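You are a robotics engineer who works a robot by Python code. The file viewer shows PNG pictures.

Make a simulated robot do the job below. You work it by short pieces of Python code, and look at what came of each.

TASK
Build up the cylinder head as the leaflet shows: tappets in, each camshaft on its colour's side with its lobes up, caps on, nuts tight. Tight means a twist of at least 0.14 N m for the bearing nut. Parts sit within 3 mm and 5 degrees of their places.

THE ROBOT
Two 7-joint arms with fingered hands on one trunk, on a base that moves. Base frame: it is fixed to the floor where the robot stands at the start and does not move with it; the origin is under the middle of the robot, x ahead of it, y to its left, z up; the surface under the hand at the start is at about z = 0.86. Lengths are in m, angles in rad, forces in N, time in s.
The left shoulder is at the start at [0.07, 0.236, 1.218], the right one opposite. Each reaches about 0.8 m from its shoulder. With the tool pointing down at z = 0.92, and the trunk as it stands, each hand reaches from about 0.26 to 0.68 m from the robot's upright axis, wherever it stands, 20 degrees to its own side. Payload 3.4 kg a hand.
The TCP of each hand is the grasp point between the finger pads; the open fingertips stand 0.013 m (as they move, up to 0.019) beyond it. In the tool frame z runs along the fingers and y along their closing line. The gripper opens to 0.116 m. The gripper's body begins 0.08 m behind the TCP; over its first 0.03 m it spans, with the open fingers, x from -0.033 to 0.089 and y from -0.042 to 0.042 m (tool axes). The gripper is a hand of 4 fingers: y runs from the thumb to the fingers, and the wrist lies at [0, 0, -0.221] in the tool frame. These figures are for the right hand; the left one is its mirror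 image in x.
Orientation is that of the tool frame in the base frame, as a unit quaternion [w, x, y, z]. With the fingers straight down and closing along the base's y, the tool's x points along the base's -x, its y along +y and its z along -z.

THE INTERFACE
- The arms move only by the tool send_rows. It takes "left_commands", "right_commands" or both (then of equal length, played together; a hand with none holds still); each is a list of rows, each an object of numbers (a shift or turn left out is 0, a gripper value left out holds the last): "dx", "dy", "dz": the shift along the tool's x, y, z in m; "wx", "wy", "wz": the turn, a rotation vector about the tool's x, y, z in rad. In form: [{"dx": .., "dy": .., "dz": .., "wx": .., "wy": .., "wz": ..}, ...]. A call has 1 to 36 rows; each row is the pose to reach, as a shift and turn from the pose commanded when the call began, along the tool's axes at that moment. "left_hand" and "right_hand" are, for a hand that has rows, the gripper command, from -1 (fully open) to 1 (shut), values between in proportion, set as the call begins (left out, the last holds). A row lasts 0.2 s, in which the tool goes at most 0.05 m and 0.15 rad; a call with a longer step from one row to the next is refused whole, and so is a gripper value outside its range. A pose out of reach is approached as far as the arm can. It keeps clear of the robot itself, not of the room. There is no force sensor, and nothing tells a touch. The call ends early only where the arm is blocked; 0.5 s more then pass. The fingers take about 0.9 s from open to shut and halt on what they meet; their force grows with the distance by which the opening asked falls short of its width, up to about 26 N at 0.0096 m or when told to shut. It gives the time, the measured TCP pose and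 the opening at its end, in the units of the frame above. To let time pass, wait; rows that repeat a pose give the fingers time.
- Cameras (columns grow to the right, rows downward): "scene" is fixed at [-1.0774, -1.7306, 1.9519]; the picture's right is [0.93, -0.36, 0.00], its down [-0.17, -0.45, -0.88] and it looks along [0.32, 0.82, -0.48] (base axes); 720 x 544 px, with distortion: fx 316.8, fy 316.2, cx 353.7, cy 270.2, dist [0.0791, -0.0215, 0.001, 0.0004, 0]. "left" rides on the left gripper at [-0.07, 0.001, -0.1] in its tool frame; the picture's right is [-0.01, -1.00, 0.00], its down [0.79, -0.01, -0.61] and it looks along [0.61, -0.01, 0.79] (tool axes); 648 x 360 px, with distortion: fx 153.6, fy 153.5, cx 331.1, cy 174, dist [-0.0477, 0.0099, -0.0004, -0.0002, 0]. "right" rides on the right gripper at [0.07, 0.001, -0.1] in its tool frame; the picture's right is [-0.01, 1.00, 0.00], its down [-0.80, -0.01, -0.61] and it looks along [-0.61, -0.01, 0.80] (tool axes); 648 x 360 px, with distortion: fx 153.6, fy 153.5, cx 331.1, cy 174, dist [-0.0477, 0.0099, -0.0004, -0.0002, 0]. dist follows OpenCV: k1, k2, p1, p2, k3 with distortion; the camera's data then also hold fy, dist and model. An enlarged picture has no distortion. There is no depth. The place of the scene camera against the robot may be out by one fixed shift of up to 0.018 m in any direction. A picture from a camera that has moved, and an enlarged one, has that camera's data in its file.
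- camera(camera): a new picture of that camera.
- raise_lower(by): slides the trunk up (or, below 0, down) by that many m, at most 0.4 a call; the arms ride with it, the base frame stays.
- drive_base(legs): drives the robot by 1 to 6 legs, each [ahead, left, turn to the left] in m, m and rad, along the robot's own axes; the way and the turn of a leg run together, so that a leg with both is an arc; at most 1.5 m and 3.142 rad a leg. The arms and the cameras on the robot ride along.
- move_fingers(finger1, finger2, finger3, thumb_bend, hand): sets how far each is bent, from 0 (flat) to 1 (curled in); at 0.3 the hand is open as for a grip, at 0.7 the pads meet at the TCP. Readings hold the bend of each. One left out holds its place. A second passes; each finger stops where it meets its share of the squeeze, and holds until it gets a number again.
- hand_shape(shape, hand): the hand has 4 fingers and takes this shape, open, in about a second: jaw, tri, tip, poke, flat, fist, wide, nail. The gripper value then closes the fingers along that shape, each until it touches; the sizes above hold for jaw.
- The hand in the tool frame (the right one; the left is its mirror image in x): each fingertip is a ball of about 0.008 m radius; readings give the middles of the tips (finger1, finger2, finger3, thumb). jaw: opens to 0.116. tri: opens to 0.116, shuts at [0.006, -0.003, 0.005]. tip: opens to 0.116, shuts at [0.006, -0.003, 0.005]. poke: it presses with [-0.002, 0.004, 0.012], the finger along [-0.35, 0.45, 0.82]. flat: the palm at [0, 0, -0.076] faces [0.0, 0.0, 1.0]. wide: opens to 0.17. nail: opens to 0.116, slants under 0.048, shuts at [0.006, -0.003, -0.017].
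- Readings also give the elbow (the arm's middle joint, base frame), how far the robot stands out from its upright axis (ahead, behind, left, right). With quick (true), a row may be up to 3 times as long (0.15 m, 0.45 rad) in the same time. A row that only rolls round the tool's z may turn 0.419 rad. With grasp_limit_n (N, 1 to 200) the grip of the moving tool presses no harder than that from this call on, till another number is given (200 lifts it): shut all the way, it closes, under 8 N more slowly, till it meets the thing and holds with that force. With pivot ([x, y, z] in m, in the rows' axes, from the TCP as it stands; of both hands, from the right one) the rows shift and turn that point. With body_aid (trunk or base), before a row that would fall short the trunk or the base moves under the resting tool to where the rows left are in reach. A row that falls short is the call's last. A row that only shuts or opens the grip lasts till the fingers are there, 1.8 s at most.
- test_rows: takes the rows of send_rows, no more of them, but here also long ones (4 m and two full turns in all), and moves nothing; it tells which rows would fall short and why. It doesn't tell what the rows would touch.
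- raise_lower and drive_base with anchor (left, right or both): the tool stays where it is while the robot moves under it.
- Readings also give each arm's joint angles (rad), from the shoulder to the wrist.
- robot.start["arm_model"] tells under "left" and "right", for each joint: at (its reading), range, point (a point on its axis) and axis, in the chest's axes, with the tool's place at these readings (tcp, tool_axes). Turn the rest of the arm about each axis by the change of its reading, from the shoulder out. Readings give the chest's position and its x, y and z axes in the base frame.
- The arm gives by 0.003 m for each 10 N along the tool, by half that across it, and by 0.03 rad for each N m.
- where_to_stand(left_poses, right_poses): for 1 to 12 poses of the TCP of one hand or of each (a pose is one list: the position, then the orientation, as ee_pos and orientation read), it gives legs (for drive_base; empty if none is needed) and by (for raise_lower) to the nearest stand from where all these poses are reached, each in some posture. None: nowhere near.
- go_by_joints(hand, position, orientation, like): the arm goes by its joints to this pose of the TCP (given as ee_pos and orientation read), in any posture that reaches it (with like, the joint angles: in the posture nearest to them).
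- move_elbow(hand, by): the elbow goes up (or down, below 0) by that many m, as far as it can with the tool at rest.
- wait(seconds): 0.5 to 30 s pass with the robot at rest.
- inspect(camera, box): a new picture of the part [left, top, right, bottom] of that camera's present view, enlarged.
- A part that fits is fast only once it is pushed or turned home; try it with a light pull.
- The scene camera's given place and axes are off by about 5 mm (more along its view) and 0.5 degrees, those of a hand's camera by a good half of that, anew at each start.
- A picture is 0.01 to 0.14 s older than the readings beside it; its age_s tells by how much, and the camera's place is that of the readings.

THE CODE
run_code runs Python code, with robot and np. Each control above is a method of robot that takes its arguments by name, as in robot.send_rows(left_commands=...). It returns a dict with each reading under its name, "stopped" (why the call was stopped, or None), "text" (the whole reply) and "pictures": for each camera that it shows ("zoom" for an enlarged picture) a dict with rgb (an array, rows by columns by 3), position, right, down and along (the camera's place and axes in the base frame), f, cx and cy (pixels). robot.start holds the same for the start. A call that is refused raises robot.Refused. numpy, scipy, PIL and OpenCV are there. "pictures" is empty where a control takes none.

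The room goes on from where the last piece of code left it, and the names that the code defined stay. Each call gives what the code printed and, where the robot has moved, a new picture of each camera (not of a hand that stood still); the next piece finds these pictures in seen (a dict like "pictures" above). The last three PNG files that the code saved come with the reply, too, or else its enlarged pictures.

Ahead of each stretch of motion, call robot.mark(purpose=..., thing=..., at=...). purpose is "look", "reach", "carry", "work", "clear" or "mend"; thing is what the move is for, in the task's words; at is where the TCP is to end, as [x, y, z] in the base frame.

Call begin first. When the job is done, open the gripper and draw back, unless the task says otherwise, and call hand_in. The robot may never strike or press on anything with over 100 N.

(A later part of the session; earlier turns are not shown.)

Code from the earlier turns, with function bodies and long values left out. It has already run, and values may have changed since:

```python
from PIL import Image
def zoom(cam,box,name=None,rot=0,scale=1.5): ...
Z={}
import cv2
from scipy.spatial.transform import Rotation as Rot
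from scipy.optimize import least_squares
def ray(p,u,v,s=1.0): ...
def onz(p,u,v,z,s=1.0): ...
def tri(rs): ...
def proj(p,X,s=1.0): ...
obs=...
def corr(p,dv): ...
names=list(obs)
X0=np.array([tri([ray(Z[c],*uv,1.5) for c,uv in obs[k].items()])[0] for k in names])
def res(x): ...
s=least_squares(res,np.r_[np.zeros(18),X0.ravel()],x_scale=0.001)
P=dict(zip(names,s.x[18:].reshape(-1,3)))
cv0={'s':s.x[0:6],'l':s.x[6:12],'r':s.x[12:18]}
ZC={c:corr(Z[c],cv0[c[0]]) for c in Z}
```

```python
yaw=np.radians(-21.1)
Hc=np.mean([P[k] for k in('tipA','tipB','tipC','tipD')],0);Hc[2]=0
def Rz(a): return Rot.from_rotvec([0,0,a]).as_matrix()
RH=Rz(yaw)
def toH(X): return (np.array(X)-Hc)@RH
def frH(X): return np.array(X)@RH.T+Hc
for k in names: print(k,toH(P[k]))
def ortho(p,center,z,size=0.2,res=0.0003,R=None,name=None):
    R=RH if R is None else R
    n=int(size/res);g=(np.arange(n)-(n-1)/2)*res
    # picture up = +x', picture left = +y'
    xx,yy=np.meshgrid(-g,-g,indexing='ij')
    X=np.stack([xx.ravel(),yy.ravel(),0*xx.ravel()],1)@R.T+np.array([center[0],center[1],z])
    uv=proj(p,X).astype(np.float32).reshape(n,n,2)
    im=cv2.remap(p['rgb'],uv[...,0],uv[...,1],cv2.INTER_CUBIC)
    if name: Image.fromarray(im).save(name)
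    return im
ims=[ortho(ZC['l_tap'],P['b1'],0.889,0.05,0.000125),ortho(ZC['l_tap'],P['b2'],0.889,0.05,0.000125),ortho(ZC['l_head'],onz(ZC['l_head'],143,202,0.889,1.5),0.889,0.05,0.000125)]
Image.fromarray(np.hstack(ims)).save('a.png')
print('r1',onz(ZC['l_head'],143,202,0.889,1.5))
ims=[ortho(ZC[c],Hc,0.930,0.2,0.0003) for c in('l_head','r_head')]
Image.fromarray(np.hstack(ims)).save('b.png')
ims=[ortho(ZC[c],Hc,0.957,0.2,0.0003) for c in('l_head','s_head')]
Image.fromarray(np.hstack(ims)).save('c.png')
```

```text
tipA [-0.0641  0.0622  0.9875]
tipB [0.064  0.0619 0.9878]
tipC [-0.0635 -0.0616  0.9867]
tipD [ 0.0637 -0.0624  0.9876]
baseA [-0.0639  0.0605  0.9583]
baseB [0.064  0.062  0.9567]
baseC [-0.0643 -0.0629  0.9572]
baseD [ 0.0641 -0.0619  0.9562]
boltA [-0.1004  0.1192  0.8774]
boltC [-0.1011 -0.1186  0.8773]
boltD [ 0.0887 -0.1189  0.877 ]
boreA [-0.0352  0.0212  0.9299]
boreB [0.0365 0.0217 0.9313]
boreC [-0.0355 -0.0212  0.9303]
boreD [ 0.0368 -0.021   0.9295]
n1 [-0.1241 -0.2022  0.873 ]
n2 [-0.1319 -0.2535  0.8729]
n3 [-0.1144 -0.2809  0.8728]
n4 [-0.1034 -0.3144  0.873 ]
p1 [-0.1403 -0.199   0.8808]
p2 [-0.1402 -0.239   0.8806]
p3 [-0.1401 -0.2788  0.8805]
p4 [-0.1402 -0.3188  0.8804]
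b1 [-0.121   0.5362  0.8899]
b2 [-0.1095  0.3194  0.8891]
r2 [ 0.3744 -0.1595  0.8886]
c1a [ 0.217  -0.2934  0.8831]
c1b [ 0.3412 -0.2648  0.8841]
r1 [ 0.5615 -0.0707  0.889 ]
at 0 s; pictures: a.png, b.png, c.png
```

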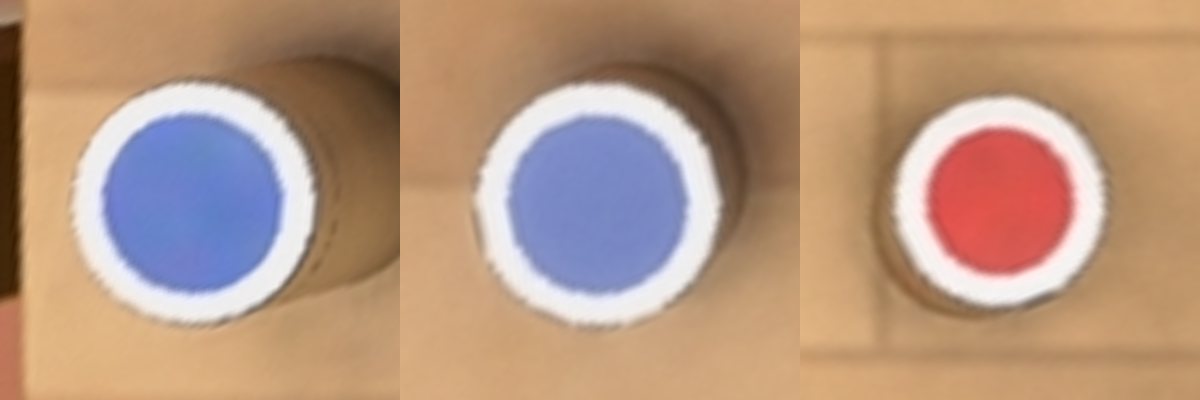

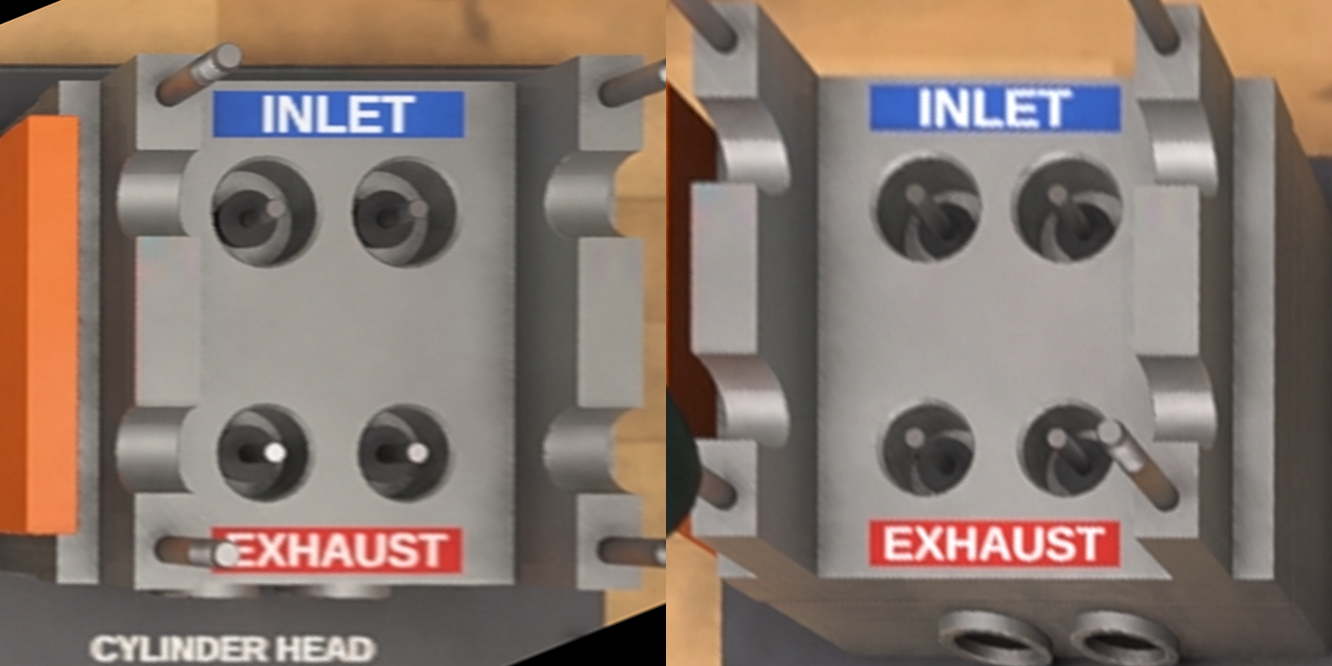

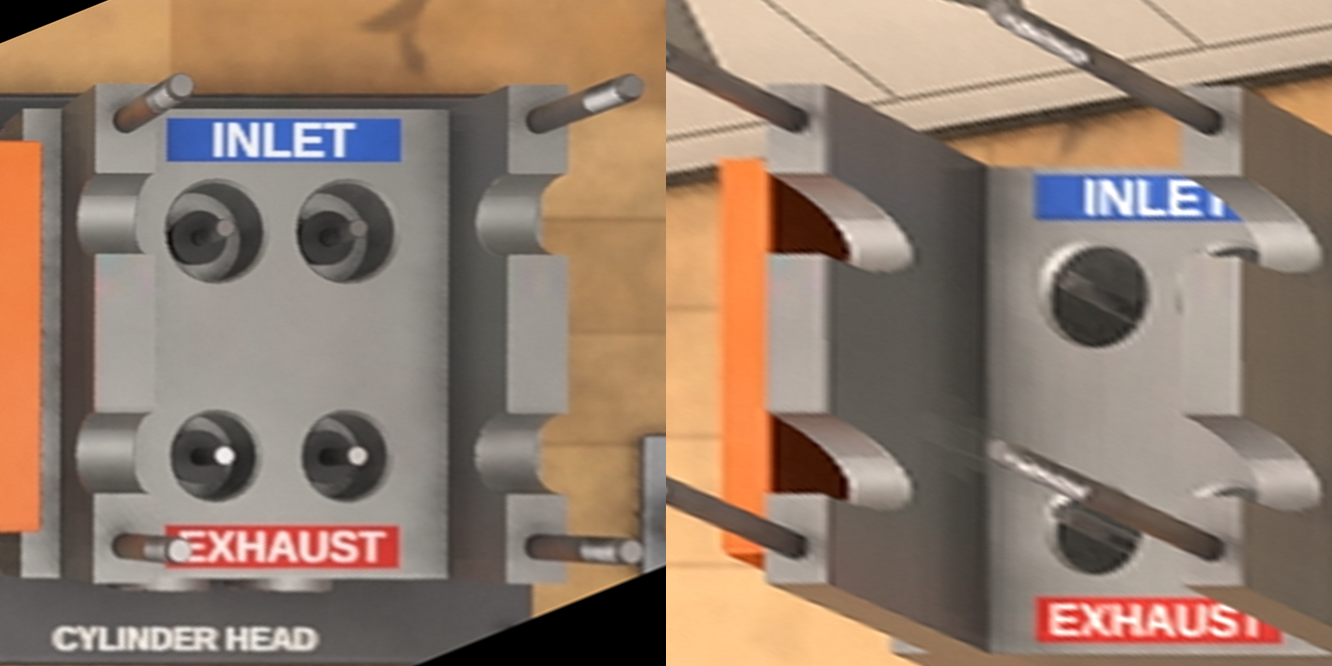

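```python
Z['r_cam2']=zoom('right',[245,152,300,192],'a.png'); ZC['r_cam2']=corr(Z['r_cam2'],cv0['r'])
Z['l_cam2']=zoom('left',[515,65,630,145],'b.png'); ZC['l_cam2']=corr(Z['l_cam2'],cv0['l'])
Z['s_cam2']=zoom('scene',[510,276,552,306],'c.png'); ZC['s_cam2']=corr(Z['s_cam2'],cv0['s'])
for k,o in {'redmark_out':{'s_cam':(594,540),'l_cam':(563,401)},'bluemark_out':{'s_cam':(721,538),'l_cam':(651,338)},
 'rackcorner':{'s_cam':(104,253),'l_cam':(218,347),'r_cam':(503,101)}}.items():
    x,e=tri([ray(ZC[c],*uv,1.5) for c,uv in o.items()]);print(k,toH(x),e)
```

```text
redmark_out [ 0.074  -0.4486  0.9252] [0.0004 0.0004]
bluemark_out [ 0.1063 -0.4477  0.9251] [0.0002 0.0002]
rackcorner [ 0.0277 -0.2878  0.9064] [0.0041 0.0046 0.0054]
at 0 s; pictures: a.png, b.png, c.png
```

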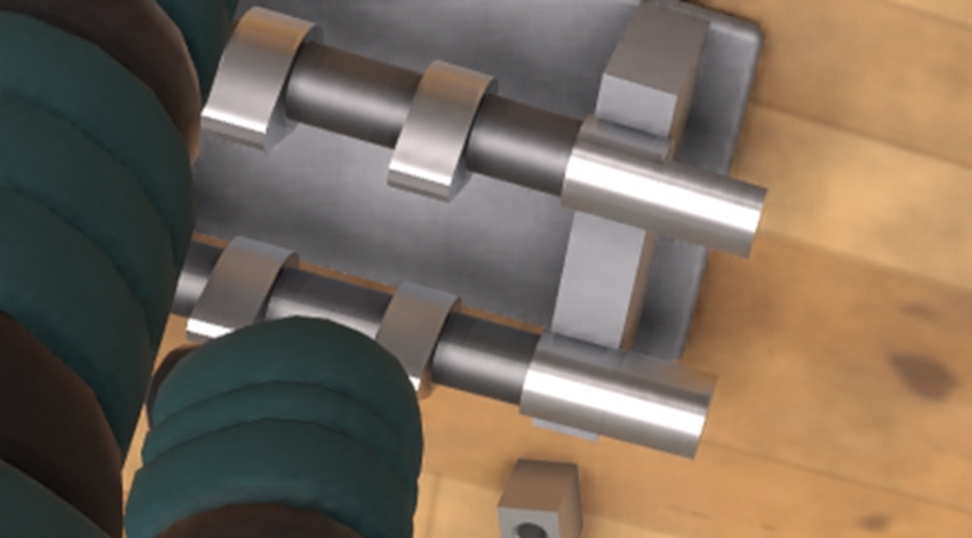

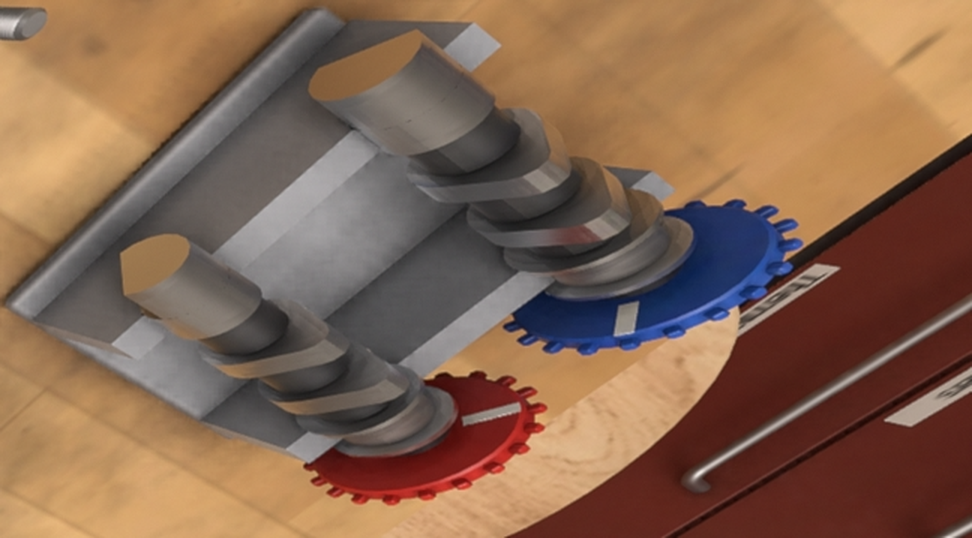

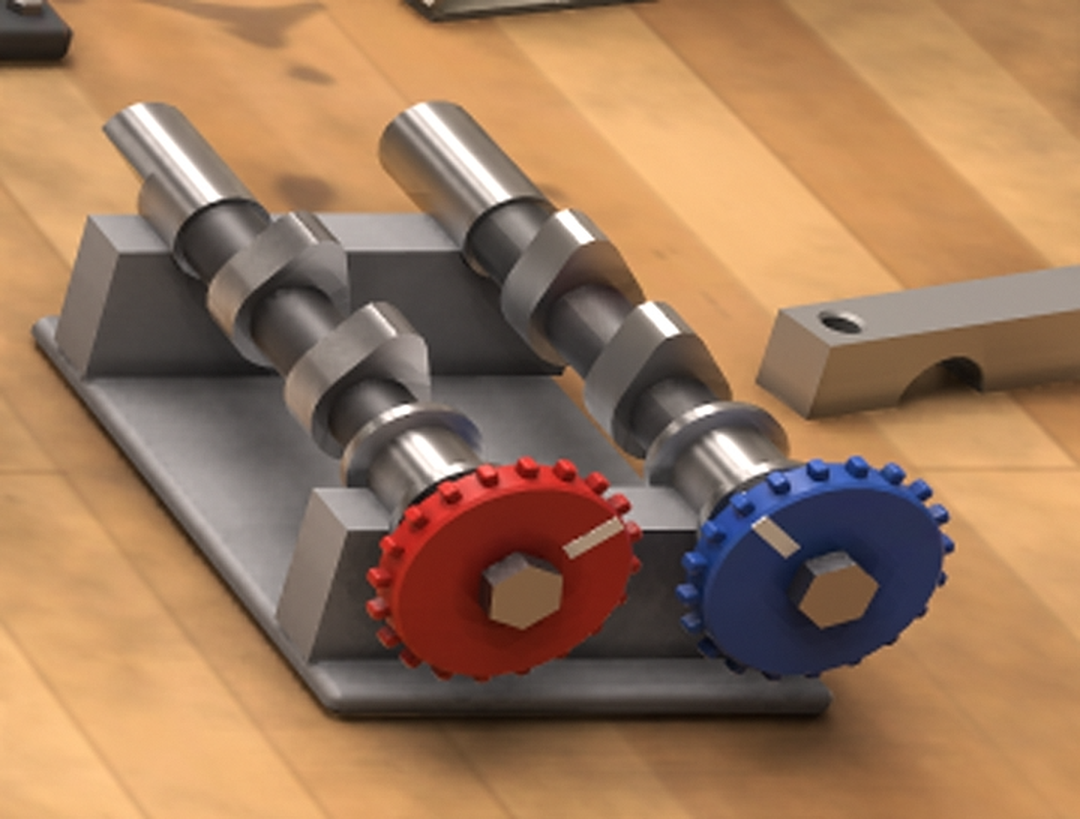

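```python
def rect(p,o,ex,ey,w,h,res):
    # picture right = ex, picture up = ey, centred on o
    nx,ny=int(w/res),int(h/res)
    gx=(np.arange(nx)-(nx-1)/2)*res;gy=-(np.arange(ny)-(ny-1)/2)*res
    xx,yy=np.meshgrid(gx,gy)
    X=np.array(o)+xx.ravel()[:,None]*np.array(ex)+yy.ravel()[:,None]*np.array(ey)
    uv=proj(p,X).astype(np.float32).reshape(ny,nx,2)
    return cv2.remap(p['rgb'],uv[...,0],uv[...,1],cv2.INTER_CUBIC)
EX,EY,EZ=RH[:,0],RH[:,1],np.array([0,0,1.])
x,e=tri([ray(ZC['r_cam2'],765,190,1.5),ray(ZC['s_cam2'],103,128,1.5),ray(ZC['l_cam2'],125,296,1.5)]);print(toH(x),e)
ye=toH(x)[1]
a=rect(ZC['l_cam2'],frH([0.09,ye,0.908]),EX,EZ,0.16,0.08,0.00016)
b=rect(ZC['s_cam2'],frH([0.09,-0.451,0.908]),EX,EZ,0.16,0.08,0.00016)
Image.fromarray(np.vstack([a,b])).save('a.png')
p=zoom('right',[316,200,372,232],'b.png',180,2)
p=zoom('right',[316,228,372,264],'c.png',180,2)
```

```text
[ 0.0423 -0.2527  0.9163] [0.0007 0.0005 0.0006]
at 0 s; pictures: a.png, b.png, c.png
```

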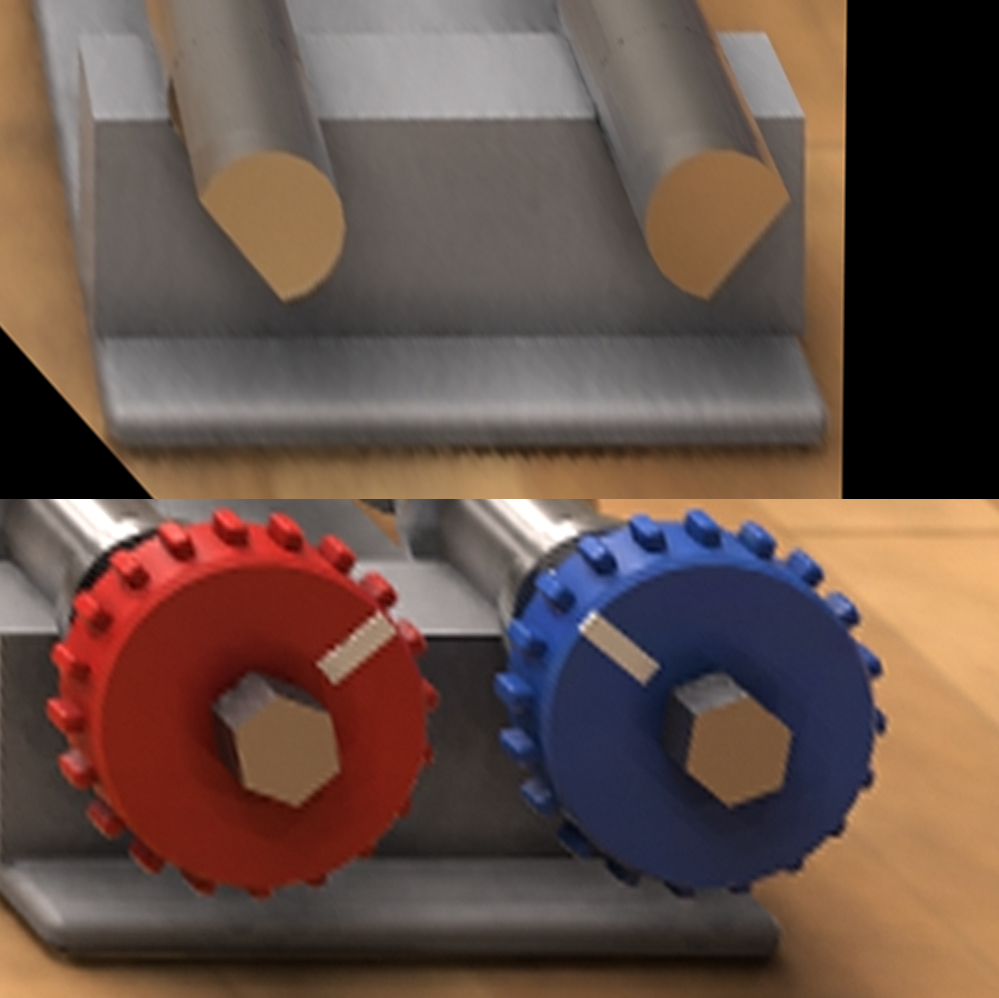

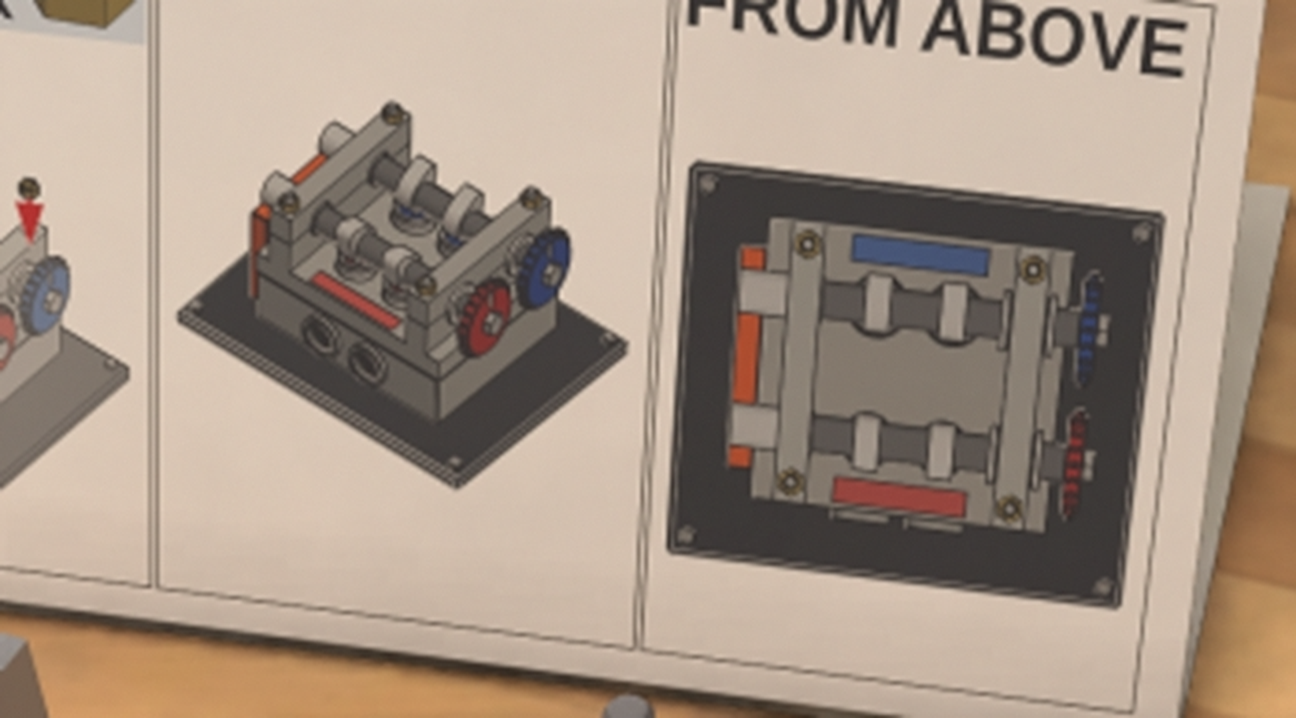

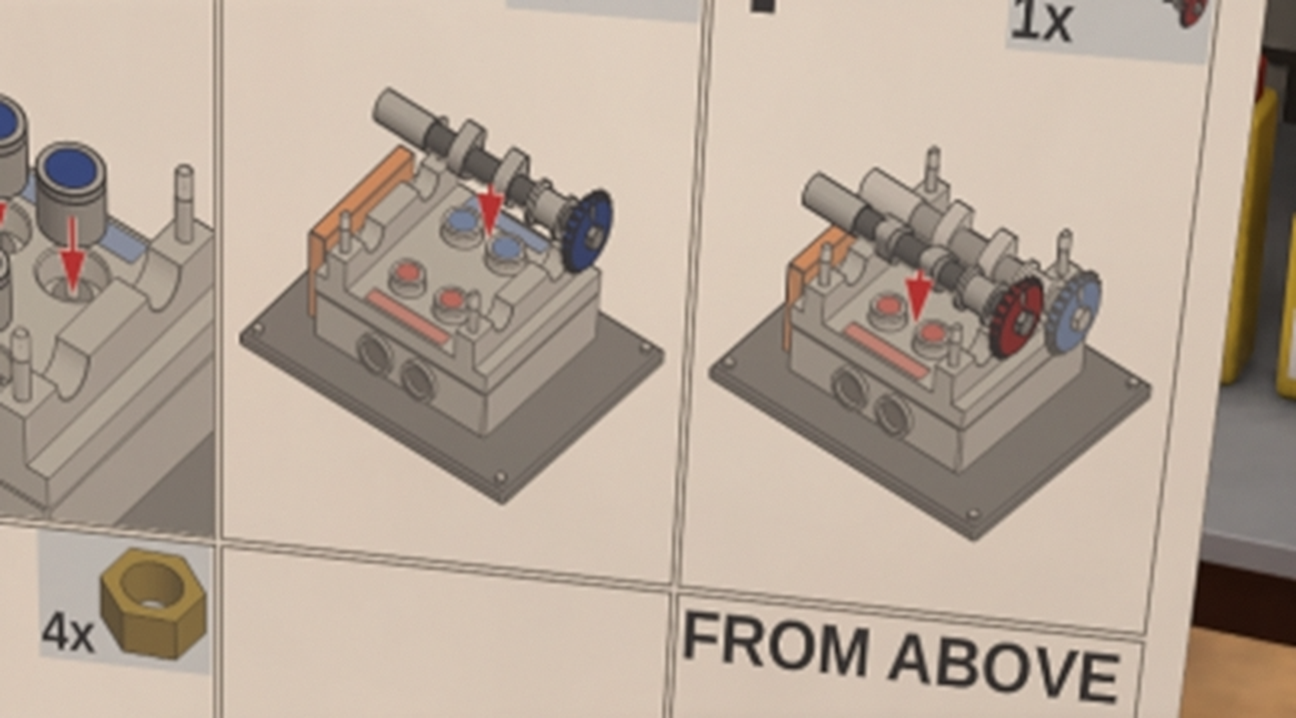

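```python
Z['s_base']=zoom('scene',[350,250,630,430],'a.png');ZC['s_base']=corr(Z['s_base'],cv0['s'])
Z['s_rob']=zoom('scene',[370,150,530,270],'b.png');ZC['s_rob']=corr(Z['s_rob'],cv0['s'])
Z['l_base']=zoom('left',[250,80,410,290],'c.png');ZC['l_base']=corr(Z['l_base'],cv0['l'])
for k,uv in {'c2a':(649,470),'c2b':(865,649)}.items():
    P[k]=onz(ZC['s_cap'],*uv,0.8835,1.5);print(k,P[k],toH(P[k]))
print(np.linalg.norm(P['c2a']-P['c2b']))
P['r1']=onz(ZC['l_head'],143,202,0.889,1.5)
print(toH(P['r1']),toH([0,0,0]))
```

```text
c2a [ 0.7015 -0.7392  0.8835] [ 0.361  -0.3926  0.8835]
c2b [ 0.663  -0.8626  0.8835] [ 0.3695 -0.5216  0.8835]
0.12927173437808603
[-0.0103  0.1807  0.889 ] [-0.5596  0.0445  0.    ]
at 0 s; pictures: a.png, b.png, c.png
```

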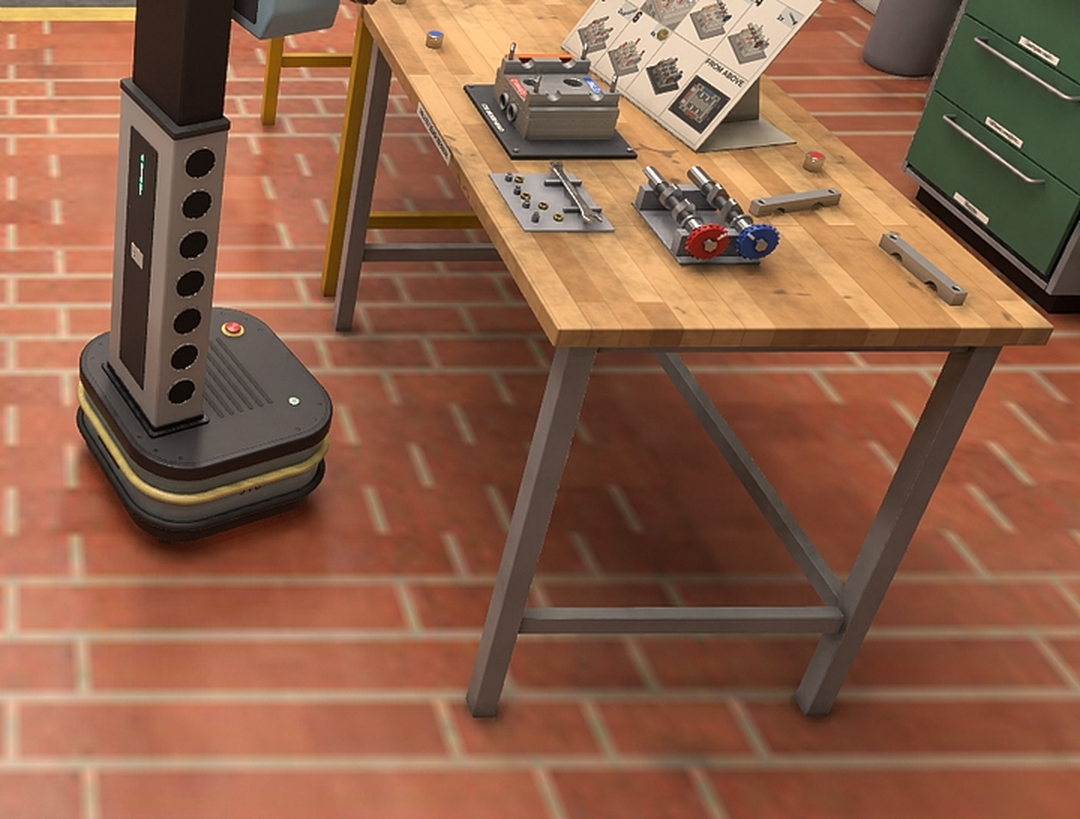

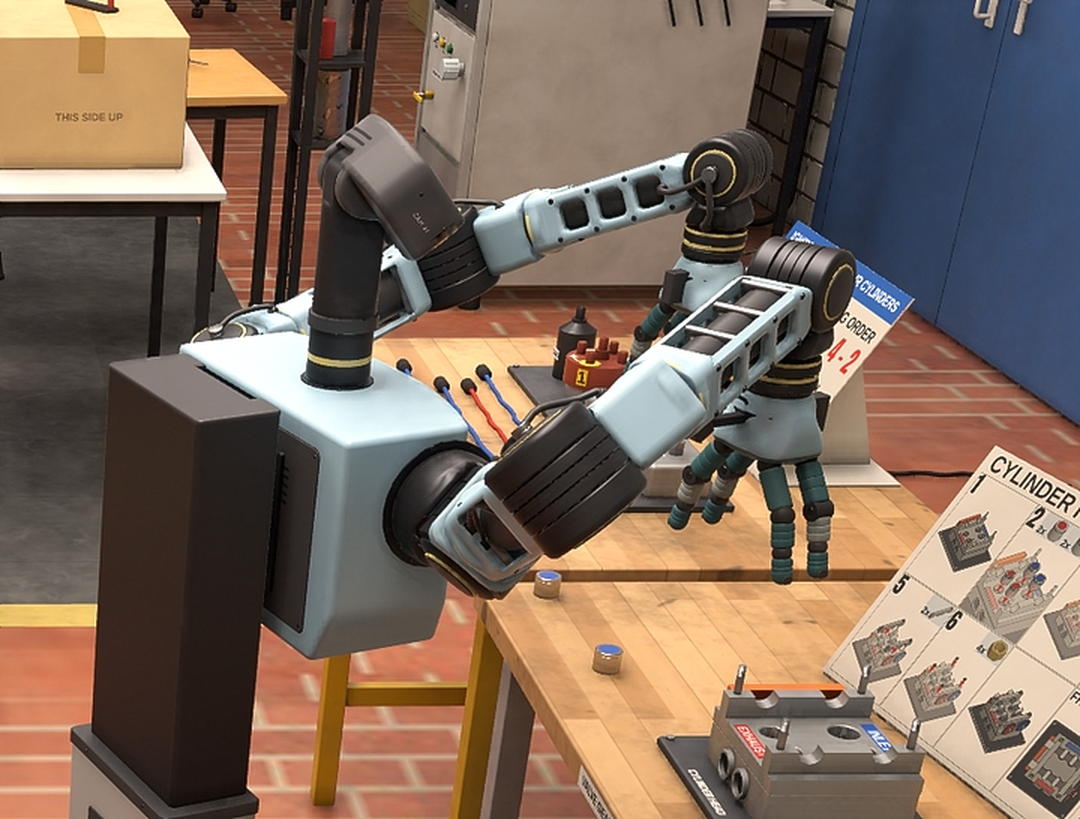

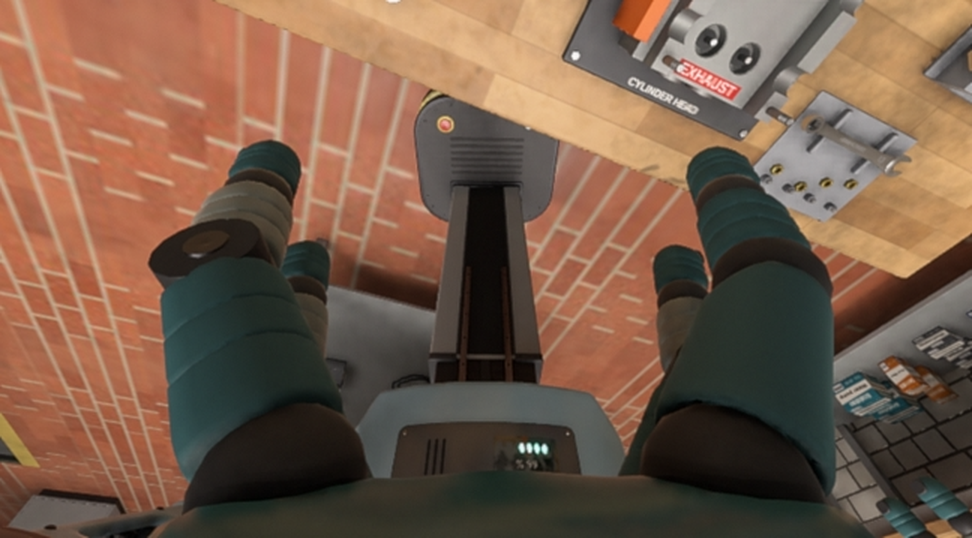

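```python
Z['s_leaf']=zoom('scene',[492,210,564,278]);ZC['s_leaf']=corr(Z['s_leaf'],cv0['s'])
bl=onz(ZC['s_leaf'],118,465,0.866,1.5);br=onz(ZC['s_leaf'],527,779,0.866,1.5)
print('leaf bottom',toH(bl),toH(br),'foot',toH(onz(ZC['s_leaf'],831,751,0.866,1.5)))
e=(br-bl)/np.linalg.norm(br-bl)
for nm,uv,b in[('tl',(421,61),bl),('tr',(909,325),br)]:
    o,d=ray(ZC['s_leaf'],*uv,1.5);t=((b-o)@e)/(d@e);print(nm,toH(o+t*d))
print('bench corner',toH(onz(ZC['s_base'],558,330,0.864,1.5)),toH(onz(ZC['s_base'],1053,327,0.864,1.5)))
print('leg',toH(onz(ZC['s_base'],483,712,0,1.5)),toH(onz(ZC['s_base'],343,328,0,1.5)))
for uv in[(312,658),(436,638),(330,445),(445,420)]:
    o,d=ray(ZC['s_rob'],*uv,1.5);t=(-0.15-o[1])/d[1];print('chest',o+t*d)
AM=robot.start['arm_model']
def fk(h,q,full=False):
    m=AM[h];R=np.eye(3);t=np.zeros(3);pts=[]
    for i in range(7):
        a=np.array(m['axis'][i]);a/=np.linalg.norm(a);p=np.array(m['point'][i])
        pts.append(R@p+t)
        Ri=Rot.from_rotvec(a*(q[i]-m['at'][i])).as_matrix()
        t=R@(p-Ri@p)+t;R=R@Ri
    pos=R@np.array(m['tcp'])+t;T=R@np.array(m['tool_axes']).T
    return (pos,T,np.array(pts)) if full else (pos,T)
for h in('left','right'): print(h,fk(h,robot.start[h+'_joint angles']))
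print(robot.start['text'][:200])
r=robot.camera(camera='right');print({k:v for k,v in r.items() if k not in('pictures','text')});print(r['pictures']['right']['position'])
```

```text
leaf bottom [0.1356 0.3002 0.866 ] [ 0.2079 -0.1076  0.866 ] foot [ 0.3929 -0.0774  0.866 ]
tl [0.2785 0.3256 1.1291]
tr [ 0.3547 -0.0816  1.1263]
bench corner [-0.2044 -0.5857  0.864 ] [ 0.4679 -0.5835  0.864 ]
leg [-0.1356 -0.5307  0.    ] [-0.1323  0.5362 -0.    ]
chest [-0.0397 -0.15    1.0782]
chest [ 0.0965 -0.15    1.0761]
chest [-0.0434 -0.15    1.2864]
chest [ 0.0753 -0.15    1.2946]
left (array([0.4723, 0.0039, 0.0151]), array([[-1.    , -0.0005,  0.0036],
       [-0.0005,  1.    , -0.0009],
       [-0.0036, -0.0009, -1.    ]]))
right (array([ 0.2397, -0.3612,  0.0182]), array([[-1.    , -0.0021,  0.004 ],
       [-0.0021,  1.    , -0.0016],
       [-0.004 , -0.0016, -1.    ]]))
time_s: 0.0
left_ee_pos: [0.4769, 0.0009, 1.2315]
left_orientation: [0.0, 0.0, 1.0, 0.0]
left_opening: 0.1158
left_shape: jaw
left_bend: [0.3, 0.3, 0.3, 0.3]
left_fingertips: [[-0.0184, 0.0659, 0.0051
{'stopped': None, 'taken': ''}
[ 0.1726 -0.3656  1.3341]
at 0 s; pictures: 028_zoom.png
```

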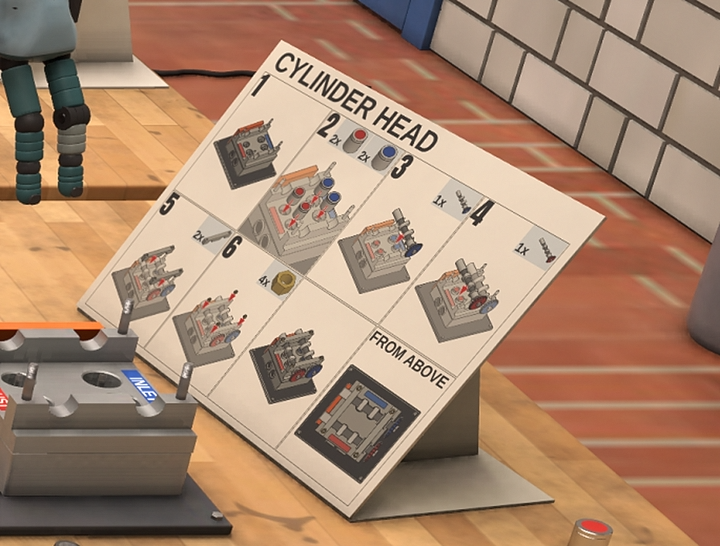

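```python
def Rdown(az,tilt=0.0,tiltaz=0.0):
    # tool x at azimuth az (deg, head frame); wrist leaned by tilt deg toward azimuth tiltaz
    a=np.radians(az);x=np.array([np.cos(a),np.sin(a),0]);z=np.array([0,0,-1.]);R=np.stack([x,np.cross(z,x),z],1)
    t=np.radians(tiltaz);ax=np.array([-np.sin(t),np.cos(t),0])
    return RH@Rot.from_rotvec(ax*np.radians(tilt)).as_matrix()@R
def ik(h,pos,R,q0):
    rg=np.array(AM[h]['range'])
    def f(q):
        p,T=fk(h,q);return np.r_[(p-pos),0.2*Rot.from_matrix(T@R.T).as_rotvec(),0.0005*(q-q0)]
    s=least_squares(f,np.clip(q0,rg[:,0]+1e-3,rg[:,1]-1e-3),bounds=(rg[:,0],rg[:,1]),max_nfev=60)
    return s.x,np.linalg.norm(s.fun[:6])
def chk(h,base,hd,cz,items):
    Rb=RH@Rz(np.radians(hd));b=frH([base[0],base[1],cz])
    q0=np.array([0.6,0.9,-0.3,1.6,-0.7 if h=='right' else -0.7,1.3,0.]) if h=='right' else np.array(robot.start['left_joint angles'])
    for nm,p,R in items:
        q,e=ik(h,Rb.T@(frH(p)-b),Rb.T@R,q0)
        el=fk(h,q,True)[2][3]
        print(f'{h} {nm:8s} err {e*1000:5.1f}',np.round(q,2),'elbowH',np.round(toH(Rb@el+b),2))
L=[('b1',[-.121,.536,.885],Rdown(-90)),('b2',[-.11,.319,.885],Rdown(-90)),('r1',[-.01,.18,.885],Rdown(-90)),('boreD',[.036,-.021,.94],Rdown(-90)),('boreA',[-.036,.021,.94],Rdown(-90))]
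chk('left',(-.325,-.02),21.1,1.218,L)
Rr=[('r2',[.374,-.16,.885],Rdown(-90)),('boreC',[-.036,-.021,.94],Rdown(-90))]
chk('right',(-.325,-.02),21.1,1.218,Rr)
R2=[('bluepick',[.126,-.37,.912],Rdown(-90,30,180)),('blueput',[.036,-.019,.957],Rdown(-90,20,0)),('redpick',[.054,-.37,.912],Rdown(-90,30,0)),('redput',[-.036,-.019,.957],Rdown(-90,20,180)),
('c1',[.279,-.279,.877],Rdown(193)),('c2',[.365,-.457,.877],Rdown(-86)),('capL',[0,.062,.97],Rdown(180)),('capR',[0,-.062,.97],Rdown(180))]
for cz in(1.218,1.32):
  chk('right',(-.32,-.22),21.1,cz,R2)
```

```text
left b1       err   0.0 [ 1.43  1.52 -1.77  1.82 -1.67  1.25 -0.05] elbowH [-0.41  0.49  1.21]
left b2       err   0.0 [ 1.31  1.27 -1.73  2.34 -1.92  1.34  0.75] elbowH [-0.34  0.5   1.19]
left r1       err   0.0 [ 1.21  0.6  -1.57  2.01 -1.93  1.52  1.05] elbowH [-0.18  0.43  1.13]
left boreD    err   0.0 [ 1.39 -0.13 -1.6   1.51 -1.75  1.56  1.28] elbowH [-0.08  0.26  1.17]
left boreA    err   0.0 [ 1.31  0.09 -1.57  1.93 -1.82  1.64  1.46] elbowH [-0.1   0.32  1.15]
right r2       err   0.0 [ 1.22  0.58 -1.15  0.65 -1.92  1.47  0.39] elbowH [ 0.09 -0.25  1.15]
right boreC    err   0.0 [ 0.67  0.66 -1.03  2.47 -2.11  2.01  1.86] elbowH [ 0.02 -0.3   1.05]
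right bluepick err   8.8 [ 0.51  1.48 -1.03  2.51 -2.56  1.31  1.56] elbowH [-0.04 -0.65  1.18]
right blueput  err   0.0 [ 1.19  0.09 -1.25  1.33 -1.66  1.75  1.57] elbowH [ 0.07 -0.32  1.13]
right redpick  err   0.0 [ 0.51  1.19 -0.75  2.01 -1.49  1.79  1.08] elbowH [-0.01 -0.62  1.13]
right redput   err   0.0 [ 1.11 -0.09 -1.44  1.8  -2.31  2.01  2.07] elbowH [ 0.04 -0.28  1.1 ]
right c1       err   0.0 [ 0.87  0.66 -0.85  1.35 -2.15  1.67  2.18] elbowH [ 0.06 -0.49  1.09]
right c2       err   0.0 [ 1.08  0.82 -1.02  0.82 -1.93  1.48  0.22] elbowH [ 0.07 -0.52  1.14]
right capL     err   0.1 [ 1.43 -0.22 -1.5   1.21  1.41 -1.61  0.22] elbowH [ 0.04 -0.24  1.18]
right capR     err   0.0 [ 1.16  0.2  -1.29  1.85  1.22 -1.85  0.35] elbowH [ 0.07 -0.35  1.12]
right bluepick err   0.3 [ 1.63  1.17 -2.55  2.3  -2.86  1.09  2.06] elbowH [ 0.03 -0.6   1.3 ]
right blueput  err   0.0 [ 1.02  0.05 -1.29  1.18 -1.82  1.61  1.43] elbowH [ 0.04 -0.32  1.18]
right redpick  err   0.0 [ 0.42  1.07 -0.87  1.81 -1.69  1.63  0.95] elbowH [-0.02 -0.6   1.19]
right redput   err   0.0 [ 0.77 -0.06 -1.47  1.68 -2.7   1.89  1.9 ] elbowH [-0.01 -0.3   1.13]
right c1       err   0.0 [ 0.78  0.56 -0.91  1.11 -2.22  1.42  2.09] elbowH [ 0.05 -0.46  1.16]
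right c2       err   2.2 [ 1.08  0.5  -1.08  0.2  -1.89  1.2  -0.05] elbowH [ 0.08 -0.43  1.22]
right capL     err   0.0 [ 0.94 -0.28 -1.25  1.1   0.81 -1.68  0.03] elbowH [-0.01 -0.24  1.18]
right capR     err   1.8 [ 0.47  0.01 -0.93  1.76 -2.72  2.01  3.  ] elbowH [-0.05 -0.34  1.08]
at 0 s; pictures: none, as the robot has not moved
```

```python
def q2R(q): return Rot.from_quat([q[1],q[2],q[3],q[0]]).as_matrix()
def R2q(R):
    x=Rot.from_matrix(R).as_quat();return [float(x[3]),float(x[0]),float(x[1]),float(x[2])]
last=dict(robot.start);LOG=[]
def upd(r):
    for k,v in r.items():
        if k not in('pictures','text'): last[k]=v
    LOG.append({k:v for k,v in r.items() if k not in('pictures',)})
    if r.get('stopped'): print('STOPPED',r['stopped'])
    return r
def meas(h): return np.array(last[h+'_ee_pos']),q2R(last[h+'_orientation'])
def fkw(h):
    p,T=fk(h,last[h+'_joint angles']);C=np.array(last['chest axes']).T
    return C@p+np.array(last['chest position']),C@T
def mark(purpose,thing,at): robot.mark(purpose=purpose,thing=thing,at=[float(v) for v in at])
d=frH([-0.33,-0.02,0])
mark('reach','tappets',np.array(last['left_ee_pos'])+d)
r=upd(robot.drive_base(legs=[[float(d[0]),float(d[1]),0.0]]))
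print(d);print(r['text'])
for c,p in r['pictures'].items(): print(c,{k:v for k,v in p.items() if k!='rgb'})
```

```text
[ 0.191  -0.1428  0.    ]
time_s: 2.2
left_ee_pos: [0.6694, -0.1422, 1.2308]
left_orientation: [-0.001, 0.0, 1.0, 0.001]
left_opening: 0.1158
left_shape: jaw
left_bend: [0.3, 0.3, 0.3, 0.3]
left_fingertips: [[-0.0184, 0.0659, 0.0051], [0.0184, 0.0653, 0.0047], [0.0188, -0.0656, 0.0054], [-0.0193, -0.066, 0.0043]]
left_joint angles: [1.93, 0.086, -1.292, 1.086, -1.375, 2.002, -0.476]
left_elbow: [0.5133, 0.0909, 1.3233]
right_ee_pos: [0.4363, -0.5089, 1.233]
right_orientation: [-0.001, -0.001, 1.0, 0.003]
right_opening: 0.1158
right_shape: jaw
right_bend: [0.3, 0.3, 0.3, 0.3]
right_fingertips: [[0.0185, 0.0658, 0.0045], [-0.019, 0.0656, 0.0044], [-0.0189, -0.066, 0.0054], [0.0192, -0.0664, 0.005]]
right_joint angles: [0.803, 2.253, -0.164, 2.173, -0.737, 1.838, 1.946]
right_elbow: [0.16, -0.5944, 1.3537]
trunk travel left (down, up): [-0.725, 0.215]
robot x, y, heading: [0.1892, -0.1415, 0.006]
stands out: [0.575, 0.263, 0.301, 0.53]
chest position: [0.1941, -0.1435, 1.2185]
chest axes: [[1.0, 0.0001, -0.0032], [-0.0001, 1.0, 0.0025], [0.0032, -0.0025, 1.0]]
at 2 s; pictures: scene, right, left
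```

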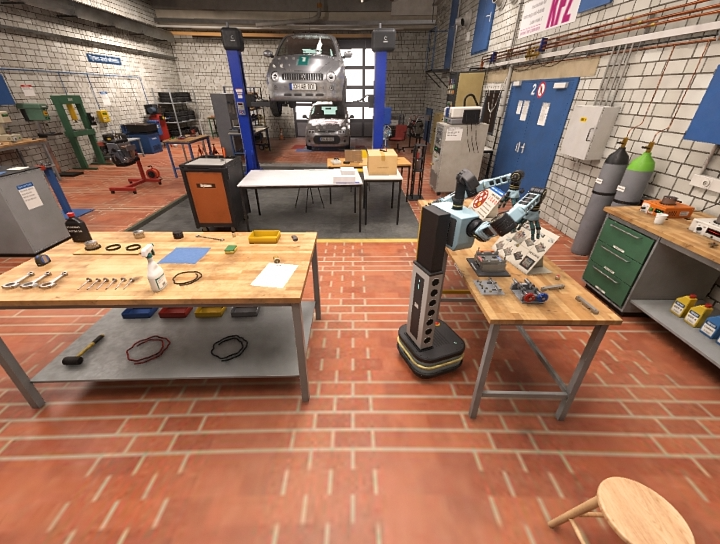

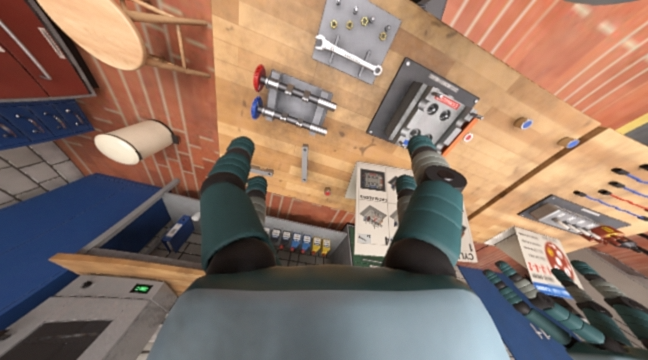

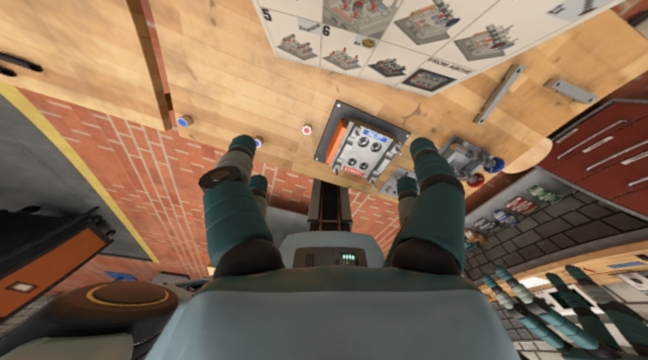

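```python
for c in('left','right'):
    p=seen[c];pos,R=meas(c);pf,Rf=fkw(c)
    print(c,'cam in tool',R.T@(p['position']-pos),R.T@p['along'],'via fk',Rf.T@(p['position']-pf),Rf.T@p['along'])
    p=robot.start['pictures'][c];pos,R=np.array(robot.start[c+'_ee_pos']),q2R(robot.start[c+'_orientation'])
    print(c,'start      ',R.T@(p['position']-pos),R.T@p['along'])
Z['r1_cam']=zoom('right',[240,55,350,145],'a.png')
Z['r1_nut']=zoom('right',[305,0,410,85],'b.png')
Z['l1_head']=zoom('left',[295,95,425,195],'c.png')
```

```text
left cam in tool [-0.0704  0.001  -0.0976] [ 0.6079 -0.0034  0.794 ] via fk [-0.0729 -0.0017 -0.0963] [ 0.6075 -0.0027  0.7943]
left start       [-0.0706  0.0006 -0.0992] [ 0.6074 -0.0036  0.7944]
right cam in tool [ 0.0726  0.0018 -0.1001] [-0.6057 -0.0084  0.7958] via fk [ 0.0704 -0.0022 -0.0985] [-0.6053 -0.0058  0.7961]
right start       [ 0.0722 -0.0019 -0.0996] [-0.6072 -0.005   0.7945]
at 2 s; pictures: a.png, b.png, c.png
```

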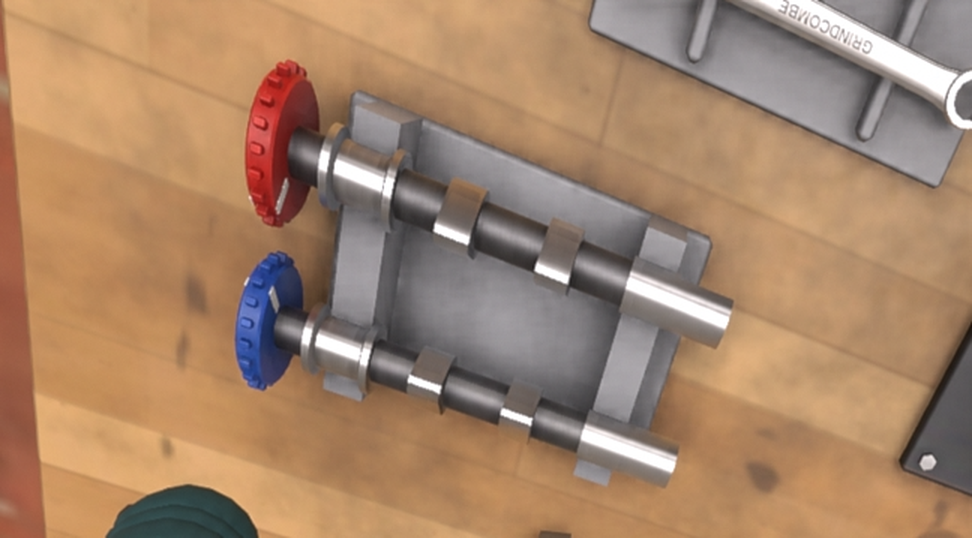

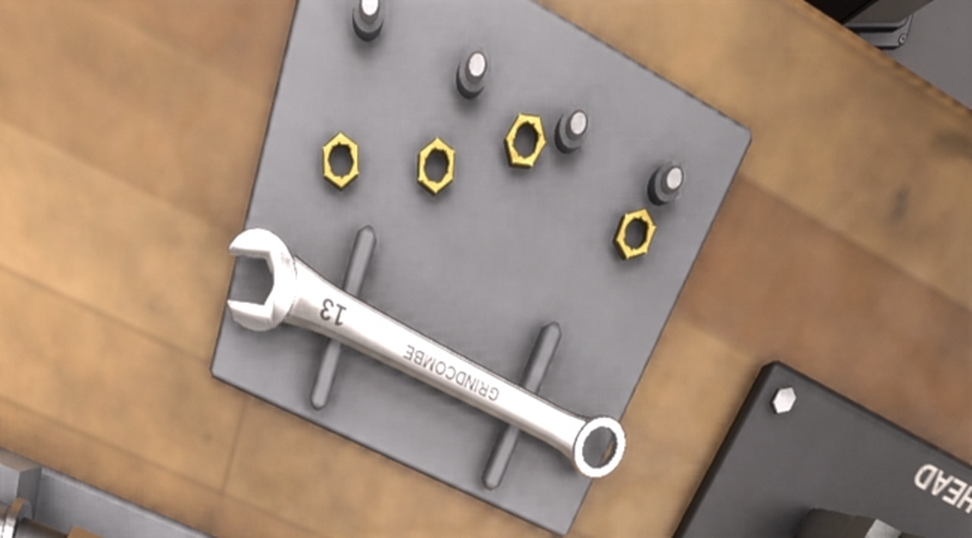

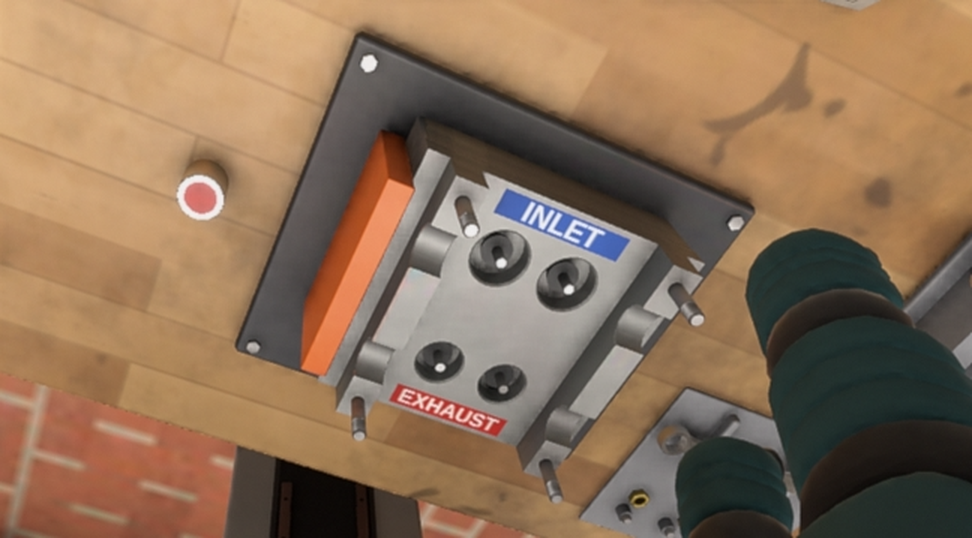

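```python
Z['r1_cap']=zoom('right',[245,138,345,202],'a.png')
Z['l1_cap']=zoom('left',[465,50,610,135],'b.png')
Z['r1_head']=zoom('right',[360,50,590,165],'c.png')
```

```text
at 2 s; pictures: a.png, b.png, c.png
```

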